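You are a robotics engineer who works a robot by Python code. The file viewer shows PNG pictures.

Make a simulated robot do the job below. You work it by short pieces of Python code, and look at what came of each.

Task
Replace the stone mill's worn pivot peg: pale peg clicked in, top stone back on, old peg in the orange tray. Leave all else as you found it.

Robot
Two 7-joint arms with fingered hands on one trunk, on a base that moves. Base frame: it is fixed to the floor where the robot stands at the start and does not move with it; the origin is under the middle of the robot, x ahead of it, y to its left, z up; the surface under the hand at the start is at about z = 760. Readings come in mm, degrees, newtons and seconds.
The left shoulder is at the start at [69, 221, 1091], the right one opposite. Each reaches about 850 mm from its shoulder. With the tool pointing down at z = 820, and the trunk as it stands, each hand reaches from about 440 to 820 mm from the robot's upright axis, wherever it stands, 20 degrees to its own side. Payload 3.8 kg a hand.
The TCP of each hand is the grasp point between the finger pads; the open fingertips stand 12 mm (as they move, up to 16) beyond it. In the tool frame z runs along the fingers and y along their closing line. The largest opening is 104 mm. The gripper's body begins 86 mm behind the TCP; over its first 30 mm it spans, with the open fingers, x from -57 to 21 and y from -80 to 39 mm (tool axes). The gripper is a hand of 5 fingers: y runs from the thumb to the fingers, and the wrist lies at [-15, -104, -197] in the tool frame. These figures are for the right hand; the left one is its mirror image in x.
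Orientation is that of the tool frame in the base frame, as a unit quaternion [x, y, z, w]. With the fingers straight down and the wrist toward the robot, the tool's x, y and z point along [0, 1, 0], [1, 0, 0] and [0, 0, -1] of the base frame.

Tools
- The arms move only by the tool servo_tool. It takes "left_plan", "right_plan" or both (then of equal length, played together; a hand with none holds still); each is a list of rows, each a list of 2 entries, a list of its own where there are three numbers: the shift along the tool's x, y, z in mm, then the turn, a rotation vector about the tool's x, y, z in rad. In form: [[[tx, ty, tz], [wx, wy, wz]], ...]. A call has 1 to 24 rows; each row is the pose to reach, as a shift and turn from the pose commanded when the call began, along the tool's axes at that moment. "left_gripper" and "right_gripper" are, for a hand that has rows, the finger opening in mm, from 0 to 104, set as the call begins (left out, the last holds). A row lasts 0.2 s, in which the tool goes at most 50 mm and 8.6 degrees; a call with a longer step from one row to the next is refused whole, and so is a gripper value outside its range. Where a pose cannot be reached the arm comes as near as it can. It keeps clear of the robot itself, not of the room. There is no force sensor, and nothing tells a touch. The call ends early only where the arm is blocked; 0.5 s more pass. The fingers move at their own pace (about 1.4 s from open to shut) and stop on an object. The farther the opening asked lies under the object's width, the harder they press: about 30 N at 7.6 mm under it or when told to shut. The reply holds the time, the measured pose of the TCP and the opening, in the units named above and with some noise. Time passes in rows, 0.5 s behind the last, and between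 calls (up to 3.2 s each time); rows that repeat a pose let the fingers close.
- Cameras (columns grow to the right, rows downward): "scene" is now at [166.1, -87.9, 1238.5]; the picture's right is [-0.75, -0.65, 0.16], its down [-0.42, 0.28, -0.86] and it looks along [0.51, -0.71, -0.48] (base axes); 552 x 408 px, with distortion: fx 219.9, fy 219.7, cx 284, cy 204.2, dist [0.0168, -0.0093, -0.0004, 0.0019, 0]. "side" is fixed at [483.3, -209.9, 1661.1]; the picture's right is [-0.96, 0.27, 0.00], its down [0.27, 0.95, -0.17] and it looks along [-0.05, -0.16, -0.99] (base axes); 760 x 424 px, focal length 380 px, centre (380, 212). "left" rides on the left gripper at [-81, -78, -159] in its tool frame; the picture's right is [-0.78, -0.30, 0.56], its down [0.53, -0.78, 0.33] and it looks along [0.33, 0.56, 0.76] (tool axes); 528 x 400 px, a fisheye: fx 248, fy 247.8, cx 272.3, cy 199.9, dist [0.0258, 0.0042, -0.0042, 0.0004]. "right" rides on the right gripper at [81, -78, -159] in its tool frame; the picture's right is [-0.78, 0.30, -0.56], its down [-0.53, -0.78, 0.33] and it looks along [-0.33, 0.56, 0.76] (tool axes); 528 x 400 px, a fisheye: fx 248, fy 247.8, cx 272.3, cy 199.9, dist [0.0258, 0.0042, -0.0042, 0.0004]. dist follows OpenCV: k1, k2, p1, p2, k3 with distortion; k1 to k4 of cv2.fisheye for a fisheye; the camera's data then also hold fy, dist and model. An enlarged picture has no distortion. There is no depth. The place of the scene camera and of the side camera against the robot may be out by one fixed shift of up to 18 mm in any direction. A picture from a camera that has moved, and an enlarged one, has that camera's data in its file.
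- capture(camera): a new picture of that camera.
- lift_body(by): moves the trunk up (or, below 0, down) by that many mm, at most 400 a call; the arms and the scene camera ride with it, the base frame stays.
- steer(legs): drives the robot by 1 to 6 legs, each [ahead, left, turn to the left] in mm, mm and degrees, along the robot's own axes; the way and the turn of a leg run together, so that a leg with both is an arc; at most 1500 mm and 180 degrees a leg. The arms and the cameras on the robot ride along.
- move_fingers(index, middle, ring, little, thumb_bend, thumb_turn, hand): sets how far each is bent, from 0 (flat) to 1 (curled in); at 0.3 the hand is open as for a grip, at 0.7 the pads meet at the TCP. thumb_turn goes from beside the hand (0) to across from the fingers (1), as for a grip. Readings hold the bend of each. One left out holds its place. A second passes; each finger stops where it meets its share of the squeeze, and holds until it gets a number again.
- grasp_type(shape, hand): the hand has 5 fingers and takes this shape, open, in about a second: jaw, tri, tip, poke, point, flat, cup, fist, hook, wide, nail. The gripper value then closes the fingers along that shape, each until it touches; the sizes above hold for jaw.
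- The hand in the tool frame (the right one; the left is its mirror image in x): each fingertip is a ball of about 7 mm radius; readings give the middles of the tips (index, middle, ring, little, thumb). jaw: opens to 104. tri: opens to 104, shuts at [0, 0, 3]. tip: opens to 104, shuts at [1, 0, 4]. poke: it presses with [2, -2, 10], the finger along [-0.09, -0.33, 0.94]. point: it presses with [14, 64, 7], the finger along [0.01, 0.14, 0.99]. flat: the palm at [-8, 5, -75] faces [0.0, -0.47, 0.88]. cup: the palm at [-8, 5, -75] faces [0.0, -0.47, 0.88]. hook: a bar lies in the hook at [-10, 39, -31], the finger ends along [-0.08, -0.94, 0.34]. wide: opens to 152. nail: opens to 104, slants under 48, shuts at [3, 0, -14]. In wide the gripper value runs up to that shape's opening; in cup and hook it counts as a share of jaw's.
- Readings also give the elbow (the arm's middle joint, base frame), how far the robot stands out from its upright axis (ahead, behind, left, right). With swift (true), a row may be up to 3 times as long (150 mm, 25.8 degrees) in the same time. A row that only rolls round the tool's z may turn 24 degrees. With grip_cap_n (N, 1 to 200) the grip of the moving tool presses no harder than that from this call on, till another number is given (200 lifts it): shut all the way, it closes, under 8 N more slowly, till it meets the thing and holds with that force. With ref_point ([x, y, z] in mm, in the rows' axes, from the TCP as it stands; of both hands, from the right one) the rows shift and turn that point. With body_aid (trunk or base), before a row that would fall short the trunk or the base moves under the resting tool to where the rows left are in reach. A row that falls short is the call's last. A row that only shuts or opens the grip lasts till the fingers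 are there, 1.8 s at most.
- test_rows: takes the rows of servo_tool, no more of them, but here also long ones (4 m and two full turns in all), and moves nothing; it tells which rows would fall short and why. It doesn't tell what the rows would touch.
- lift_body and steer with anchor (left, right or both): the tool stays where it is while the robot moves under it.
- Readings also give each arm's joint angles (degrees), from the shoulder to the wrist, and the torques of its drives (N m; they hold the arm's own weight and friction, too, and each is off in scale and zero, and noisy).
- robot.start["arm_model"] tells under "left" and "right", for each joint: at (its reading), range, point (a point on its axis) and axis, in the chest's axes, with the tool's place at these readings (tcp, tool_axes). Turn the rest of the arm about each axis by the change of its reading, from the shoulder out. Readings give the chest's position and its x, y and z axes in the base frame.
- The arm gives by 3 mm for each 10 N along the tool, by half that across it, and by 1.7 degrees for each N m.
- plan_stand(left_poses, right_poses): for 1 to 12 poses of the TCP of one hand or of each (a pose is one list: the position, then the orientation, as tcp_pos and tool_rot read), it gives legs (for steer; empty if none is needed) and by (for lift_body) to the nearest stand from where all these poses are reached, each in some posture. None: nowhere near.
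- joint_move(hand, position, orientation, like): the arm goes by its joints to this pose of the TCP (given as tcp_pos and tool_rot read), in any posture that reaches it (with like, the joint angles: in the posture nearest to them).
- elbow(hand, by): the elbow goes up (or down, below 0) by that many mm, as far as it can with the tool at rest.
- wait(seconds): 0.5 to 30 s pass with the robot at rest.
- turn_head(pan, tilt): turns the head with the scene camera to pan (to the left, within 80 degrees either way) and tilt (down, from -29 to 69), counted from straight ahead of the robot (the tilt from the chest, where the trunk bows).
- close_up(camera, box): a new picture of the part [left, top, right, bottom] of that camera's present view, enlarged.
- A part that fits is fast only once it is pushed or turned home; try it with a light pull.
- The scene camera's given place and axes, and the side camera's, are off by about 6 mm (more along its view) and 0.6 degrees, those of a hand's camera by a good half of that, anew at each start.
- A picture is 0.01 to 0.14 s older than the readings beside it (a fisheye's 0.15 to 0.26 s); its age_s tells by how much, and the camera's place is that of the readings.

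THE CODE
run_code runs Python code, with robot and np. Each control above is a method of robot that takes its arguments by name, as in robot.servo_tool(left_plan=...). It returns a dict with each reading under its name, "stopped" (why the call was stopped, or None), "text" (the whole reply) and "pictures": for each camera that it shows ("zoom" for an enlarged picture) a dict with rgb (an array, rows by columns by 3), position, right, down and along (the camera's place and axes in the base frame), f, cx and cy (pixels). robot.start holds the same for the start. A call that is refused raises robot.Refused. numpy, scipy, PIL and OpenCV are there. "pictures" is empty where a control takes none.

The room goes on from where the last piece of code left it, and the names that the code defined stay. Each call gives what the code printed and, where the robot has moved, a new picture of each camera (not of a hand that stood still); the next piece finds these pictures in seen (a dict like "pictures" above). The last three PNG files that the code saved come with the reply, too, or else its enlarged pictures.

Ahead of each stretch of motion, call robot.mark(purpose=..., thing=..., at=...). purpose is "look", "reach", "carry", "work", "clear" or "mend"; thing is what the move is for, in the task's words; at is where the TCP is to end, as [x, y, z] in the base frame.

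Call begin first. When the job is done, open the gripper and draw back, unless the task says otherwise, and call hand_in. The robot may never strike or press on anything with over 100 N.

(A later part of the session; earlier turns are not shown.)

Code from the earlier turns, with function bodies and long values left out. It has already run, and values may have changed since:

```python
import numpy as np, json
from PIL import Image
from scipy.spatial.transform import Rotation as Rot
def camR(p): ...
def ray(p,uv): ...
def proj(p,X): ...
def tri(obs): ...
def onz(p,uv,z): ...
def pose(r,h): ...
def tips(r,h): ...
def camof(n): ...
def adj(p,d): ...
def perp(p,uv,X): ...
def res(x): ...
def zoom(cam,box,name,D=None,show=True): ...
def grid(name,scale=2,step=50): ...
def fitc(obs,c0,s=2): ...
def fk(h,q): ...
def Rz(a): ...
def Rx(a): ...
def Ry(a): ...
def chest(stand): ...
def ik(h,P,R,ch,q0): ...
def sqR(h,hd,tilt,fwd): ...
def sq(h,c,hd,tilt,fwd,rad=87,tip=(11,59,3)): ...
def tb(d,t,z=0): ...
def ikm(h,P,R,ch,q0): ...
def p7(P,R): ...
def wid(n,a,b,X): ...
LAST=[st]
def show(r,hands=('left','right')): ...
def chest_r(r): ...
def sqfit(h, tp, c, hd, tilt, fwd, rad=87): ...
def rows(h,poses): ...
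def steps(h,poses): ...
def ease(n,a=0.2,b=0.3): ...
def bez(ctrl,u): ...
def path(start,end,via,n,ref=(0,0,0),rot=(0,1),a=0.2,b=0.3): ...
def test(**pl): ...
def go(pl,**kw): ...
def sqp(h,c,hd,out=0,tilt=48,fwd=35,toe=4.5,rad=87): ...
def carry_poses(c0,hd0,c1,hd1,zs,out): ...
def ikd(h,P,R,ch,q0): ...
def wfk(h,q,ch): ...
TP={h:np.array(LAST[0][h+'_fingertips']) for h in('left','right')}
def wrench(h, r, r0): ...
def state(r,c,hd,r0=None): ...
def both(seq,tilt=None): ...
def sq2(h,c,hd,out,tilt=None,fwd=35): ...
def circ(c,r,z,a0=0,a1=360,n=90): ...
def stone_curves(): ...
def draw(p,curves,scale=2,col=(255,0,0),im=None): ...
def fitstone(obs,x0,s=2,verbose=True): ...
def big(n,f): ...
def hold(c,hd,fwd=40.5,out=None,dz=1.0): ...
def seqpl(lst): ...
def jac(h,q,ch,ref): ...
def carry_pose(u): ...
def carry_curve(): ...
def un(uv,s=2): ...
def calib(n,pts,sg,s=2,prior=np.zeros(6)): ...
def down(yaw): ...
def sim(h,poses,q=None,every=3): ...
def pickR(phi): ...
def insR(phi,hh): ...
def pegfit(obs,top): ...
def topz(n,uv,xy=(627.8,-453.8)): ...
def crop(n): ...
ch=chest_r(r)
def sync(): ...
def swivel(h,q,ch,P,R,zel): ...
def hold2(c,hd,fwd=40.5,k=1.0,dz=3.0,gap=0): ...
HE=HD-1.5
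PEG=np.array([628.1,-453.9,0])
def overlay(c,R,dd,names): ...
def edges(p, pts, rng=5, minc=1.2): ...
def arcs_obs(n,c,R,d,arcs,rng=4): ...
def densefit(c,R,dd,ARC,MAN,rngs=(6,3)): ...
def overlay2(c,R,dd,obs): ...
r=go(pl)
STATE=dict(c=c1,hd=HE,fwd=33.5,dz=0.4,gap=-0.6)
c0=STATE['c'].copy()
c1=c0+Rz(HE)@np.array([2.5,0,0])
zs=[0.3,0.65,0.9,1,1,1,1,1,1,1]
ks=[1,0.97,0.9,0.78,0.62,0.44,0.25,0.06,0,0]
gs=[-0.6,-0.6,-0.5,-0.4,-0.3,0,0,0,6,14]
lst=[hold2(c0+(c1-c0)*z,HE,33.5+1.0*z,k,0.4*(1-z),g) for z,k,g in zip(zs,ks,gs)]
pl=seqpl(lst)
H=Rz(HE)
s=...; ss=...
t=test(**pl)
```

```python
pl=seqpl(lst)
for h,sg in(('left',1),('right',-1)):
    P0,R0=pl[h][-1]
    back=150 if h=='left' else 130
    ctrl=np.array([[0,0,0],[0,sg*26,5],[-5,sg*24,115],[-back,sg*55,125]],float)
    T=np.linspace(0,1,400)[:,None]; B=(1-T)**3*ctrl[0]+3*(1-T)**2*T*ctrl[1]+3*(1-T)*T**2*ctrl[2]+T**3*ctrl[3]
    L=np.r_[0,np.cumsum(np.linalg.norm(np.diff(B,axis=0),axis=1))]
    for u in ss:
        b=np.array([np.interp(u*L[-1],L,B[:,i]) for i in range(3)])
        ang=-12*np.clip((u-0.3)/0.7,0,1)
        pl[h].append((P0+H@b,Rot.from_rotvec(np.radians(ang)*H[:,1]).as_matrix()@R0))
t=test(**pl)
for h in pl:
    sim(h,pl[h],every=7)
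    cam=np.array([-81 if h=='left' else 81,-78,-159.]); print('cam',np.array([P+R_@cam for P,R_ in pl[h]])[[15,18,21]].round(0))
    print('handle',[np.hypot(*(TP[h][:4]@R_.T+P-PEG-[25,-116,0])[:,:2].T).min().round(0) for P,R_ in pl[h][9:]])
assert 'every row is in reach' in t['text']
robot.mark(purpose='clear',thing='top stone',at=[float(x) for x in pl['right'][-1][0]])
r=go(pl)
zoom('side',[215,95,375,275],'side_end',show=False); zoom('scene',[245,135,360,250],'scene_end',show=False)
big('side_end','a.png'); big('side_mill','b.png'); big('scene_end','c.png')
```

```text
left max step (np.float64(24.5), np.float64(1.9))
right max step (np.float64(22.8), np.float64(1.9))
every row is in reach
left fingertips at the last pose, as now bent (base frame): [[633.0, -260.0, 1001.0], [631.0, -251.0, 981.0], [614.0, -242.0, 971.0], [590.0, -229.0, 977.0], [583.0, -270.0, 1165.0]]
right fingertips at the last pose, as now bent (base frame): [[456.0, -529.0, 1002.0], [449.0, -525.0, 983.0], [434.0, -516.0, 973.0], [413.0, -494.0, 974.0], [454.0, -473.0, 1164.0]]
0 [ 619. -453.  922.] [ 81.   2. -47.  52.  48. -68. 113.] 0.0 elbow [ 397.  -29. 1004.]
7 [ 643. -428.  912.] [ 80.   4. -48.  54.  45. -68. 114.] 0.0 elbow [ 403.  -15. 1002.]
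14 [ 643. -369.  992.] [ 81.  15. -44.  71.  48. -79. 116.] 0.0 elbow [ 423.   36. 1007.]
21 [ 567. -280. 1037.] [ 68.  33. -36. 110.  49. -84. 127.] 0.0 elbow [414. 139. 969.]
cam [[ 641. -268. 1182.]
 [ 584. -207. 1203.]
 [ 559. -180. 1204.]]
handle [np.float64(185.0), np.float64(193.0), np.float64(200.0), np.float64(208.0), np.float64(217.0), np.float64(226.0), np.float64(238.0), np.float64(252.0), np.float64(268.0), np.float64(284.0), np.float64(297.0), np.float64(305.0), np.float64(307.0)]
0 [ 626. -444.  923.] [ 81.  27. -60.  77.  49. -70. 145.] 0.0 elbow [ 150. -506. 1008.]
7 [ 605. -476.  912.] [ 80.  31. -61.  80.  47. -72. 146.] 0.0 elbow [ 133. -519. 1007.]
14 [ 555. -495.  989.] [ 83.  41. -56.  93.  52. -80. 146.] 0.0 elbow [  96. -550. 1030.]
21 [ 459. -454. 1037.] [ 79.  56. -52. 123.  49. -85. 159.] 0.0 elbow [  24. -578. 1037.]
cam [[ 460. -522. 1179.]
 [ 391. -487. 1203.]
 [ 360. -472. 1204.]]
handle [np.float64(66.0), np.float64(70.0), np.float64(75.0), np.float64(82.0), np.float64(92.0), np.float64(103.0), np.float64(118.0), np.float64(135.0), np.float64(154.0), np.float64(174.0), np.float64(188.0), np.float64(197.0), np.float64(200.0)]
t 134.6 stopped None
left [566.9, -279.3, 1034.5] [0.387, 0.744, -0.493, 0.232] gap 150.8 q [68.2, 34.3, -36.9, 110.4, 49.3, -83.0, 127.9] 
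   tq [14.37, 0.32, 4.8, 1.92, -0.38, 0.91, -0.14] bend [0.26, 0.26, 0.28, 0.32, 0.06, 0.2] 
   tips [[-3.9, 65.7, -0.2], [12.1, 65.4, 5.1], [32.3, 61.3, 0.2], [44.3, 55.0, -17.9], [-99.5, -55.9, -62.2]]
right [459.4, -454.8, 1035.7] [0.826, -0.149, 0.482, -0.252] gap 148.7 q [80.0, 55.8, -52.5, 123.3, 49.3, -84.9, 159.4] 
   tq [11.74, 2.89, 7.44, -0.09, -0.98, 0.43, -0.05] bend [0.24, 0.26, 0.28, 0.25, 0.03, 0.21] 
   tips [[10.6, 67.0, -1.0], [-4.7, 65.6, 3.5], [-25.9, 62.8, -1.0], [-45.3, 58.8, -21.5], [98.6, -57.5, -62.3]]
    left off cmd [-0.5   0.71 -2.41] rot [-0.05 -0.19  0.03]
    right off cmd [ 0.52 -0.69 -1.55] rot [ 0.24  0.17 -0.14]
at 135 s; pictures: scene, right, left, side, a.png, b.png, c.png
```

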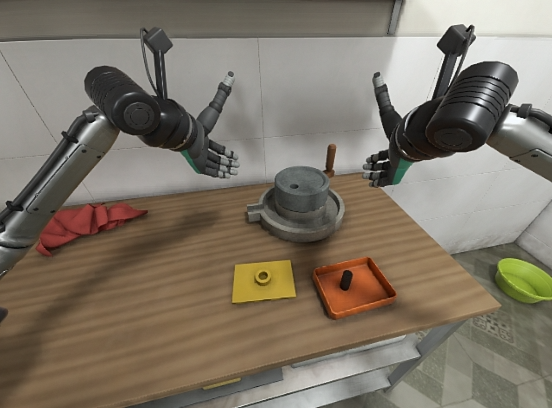

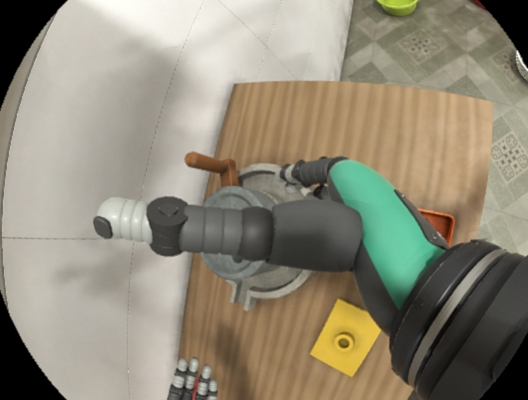

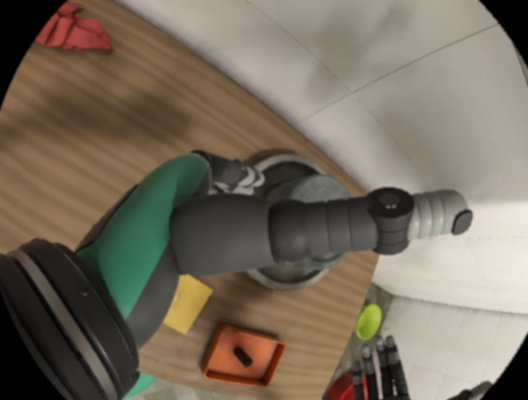

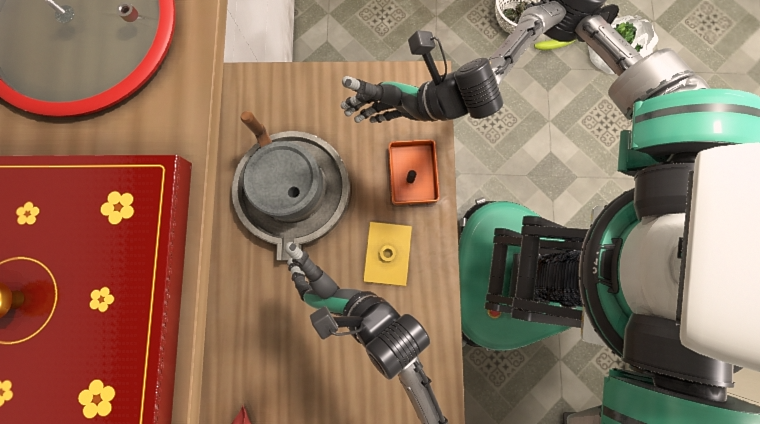

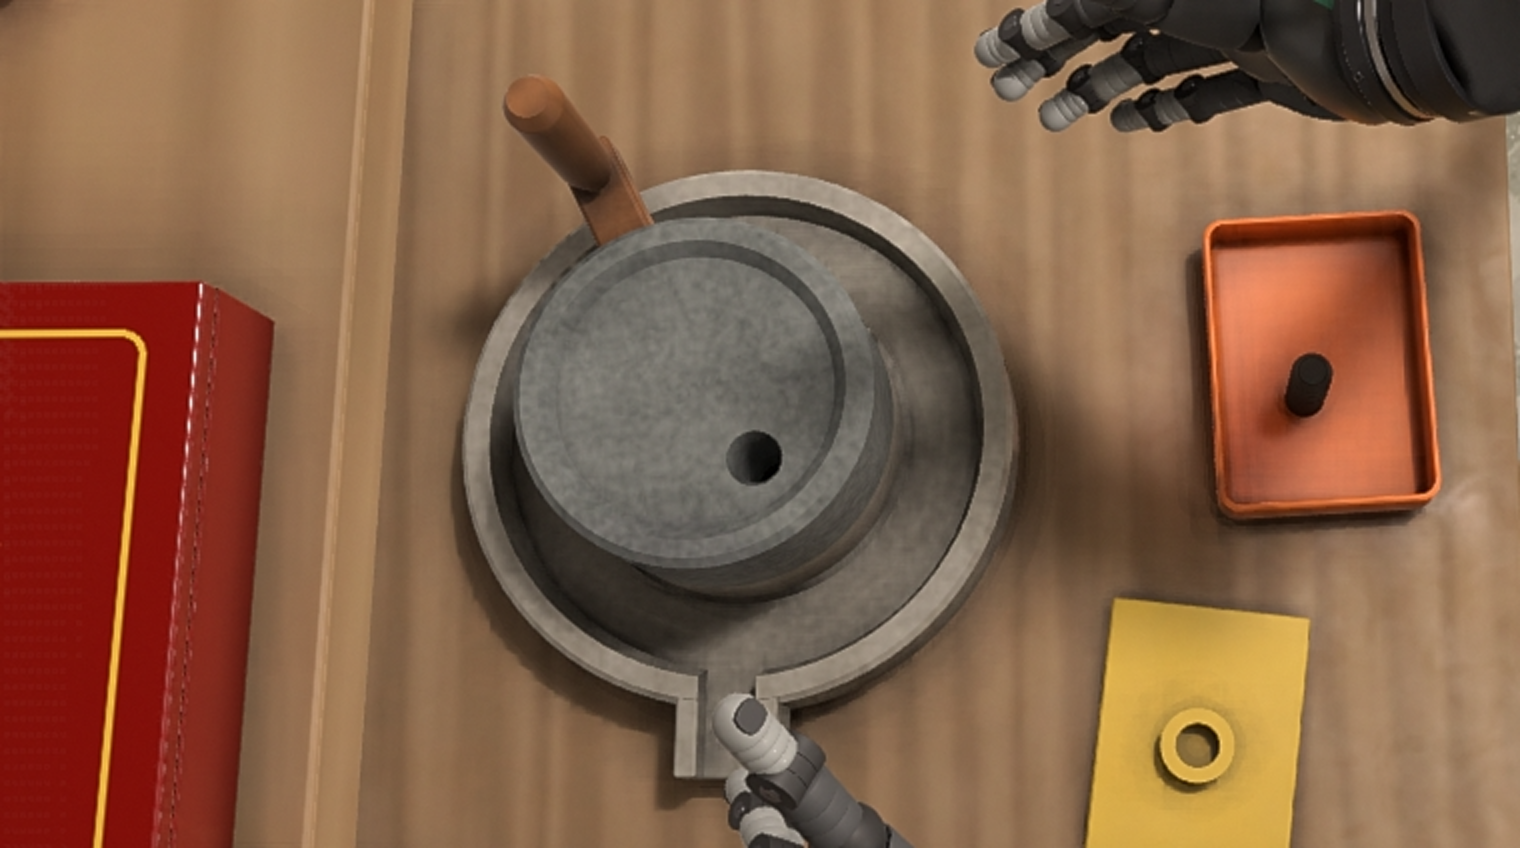

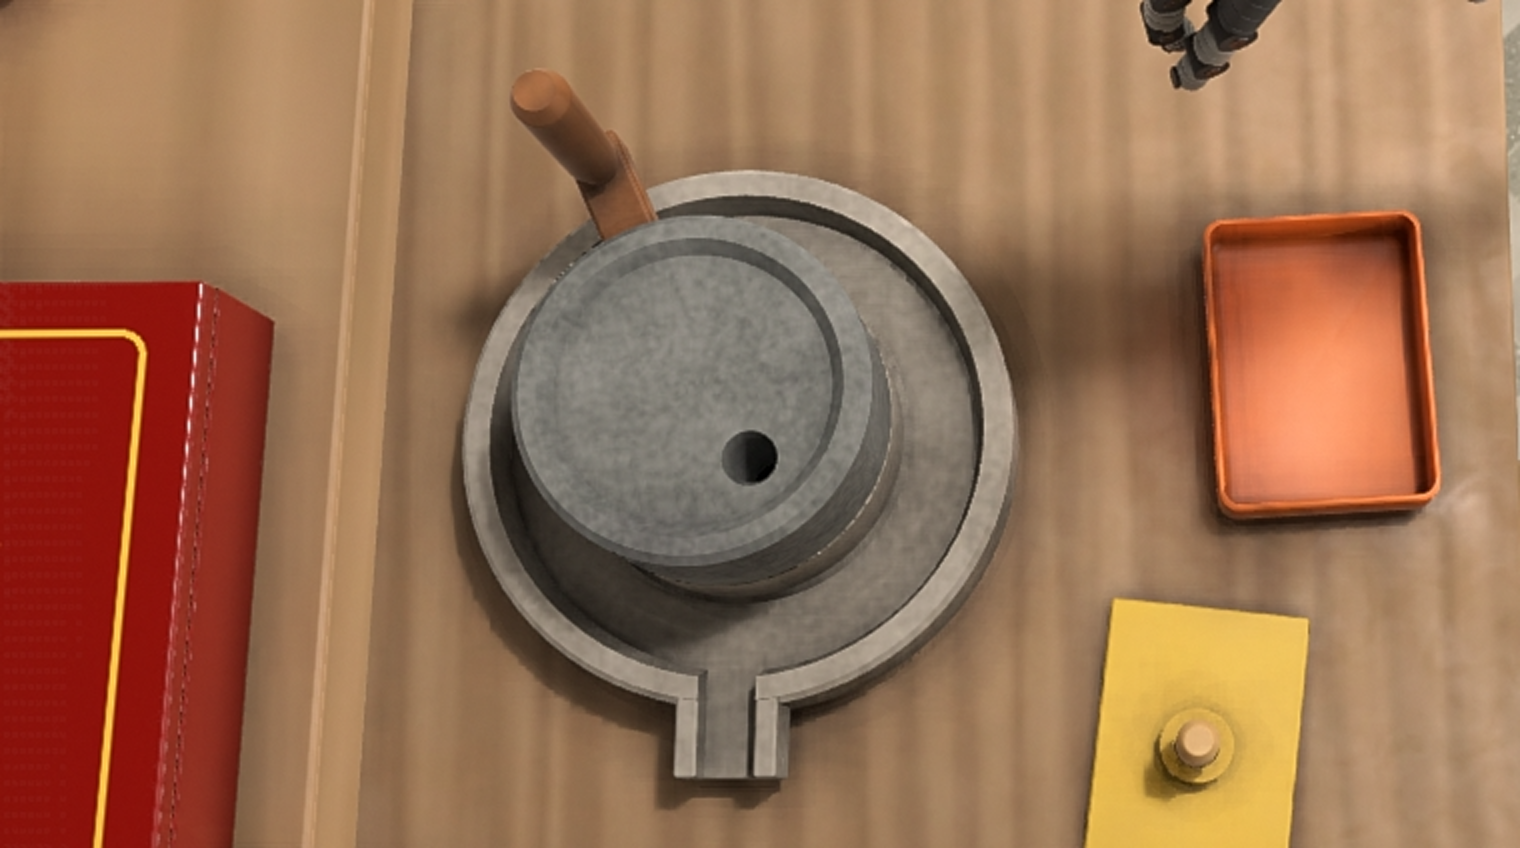

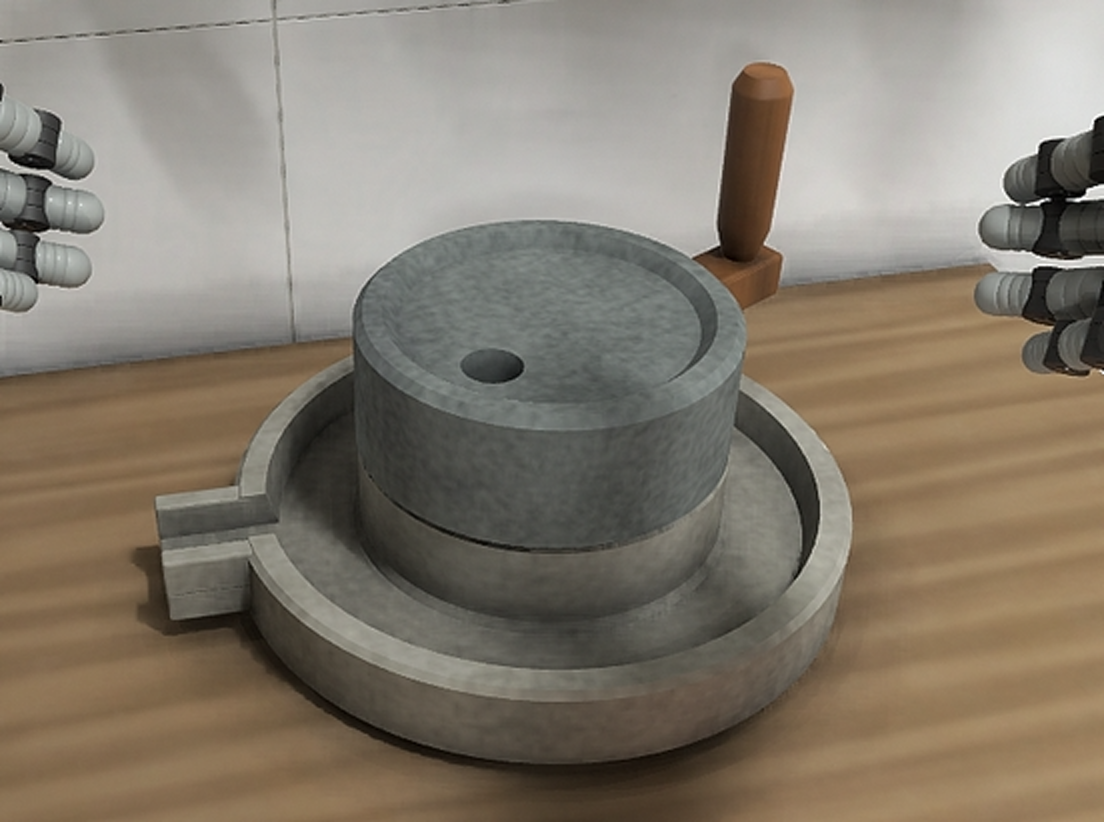

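```python
s0=robot.start['pictures']['side']['rgb']; s1=robot.capture(camera='side')['pictures']['side']['rgb']
Image.fromarray(np.vstack([s0,s1])).resize((1140,1272)).save('a.png')
Image.fromarray(np.hstack([robot.start['pictures']['scene']['rgb'],robot.capture(camera='scene')['pictures']['scene']['rgb']])).save('b.png')
```

```text
at 135 s; pictures: a.png, b.png
```

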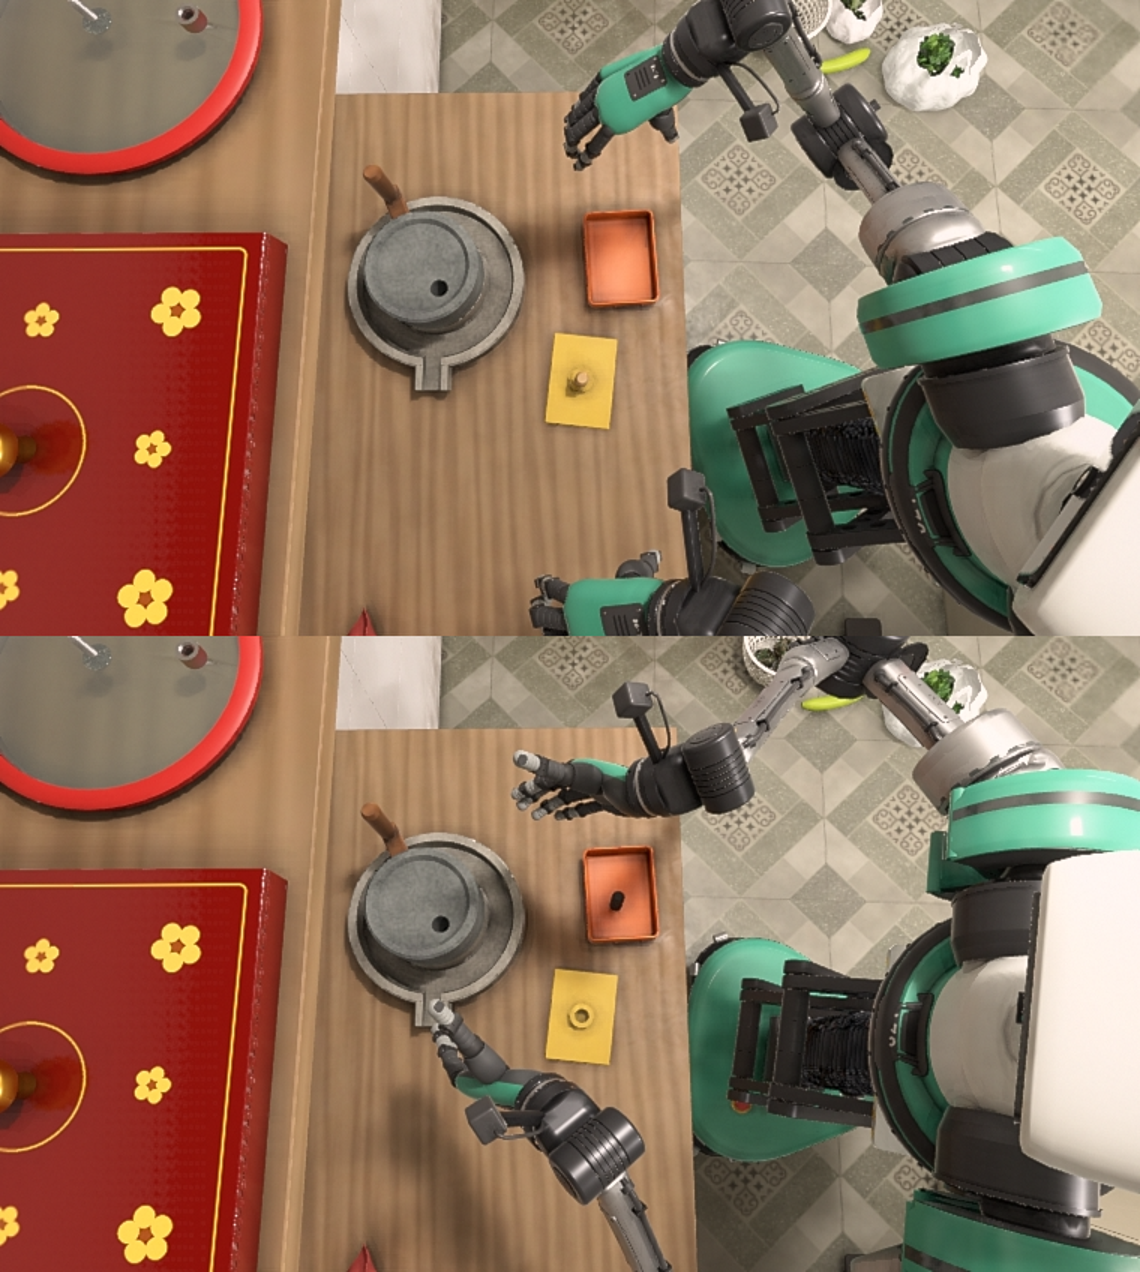

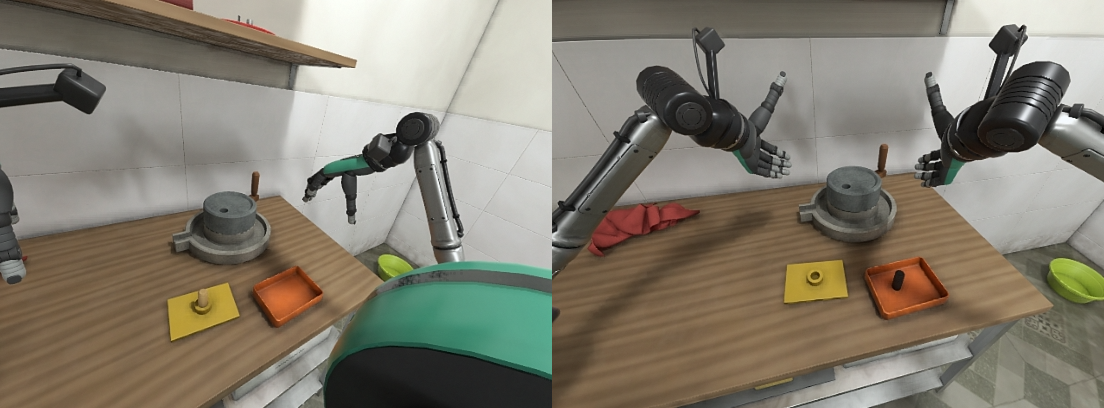

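Request:
hand_in()

```text
Handed in.
```

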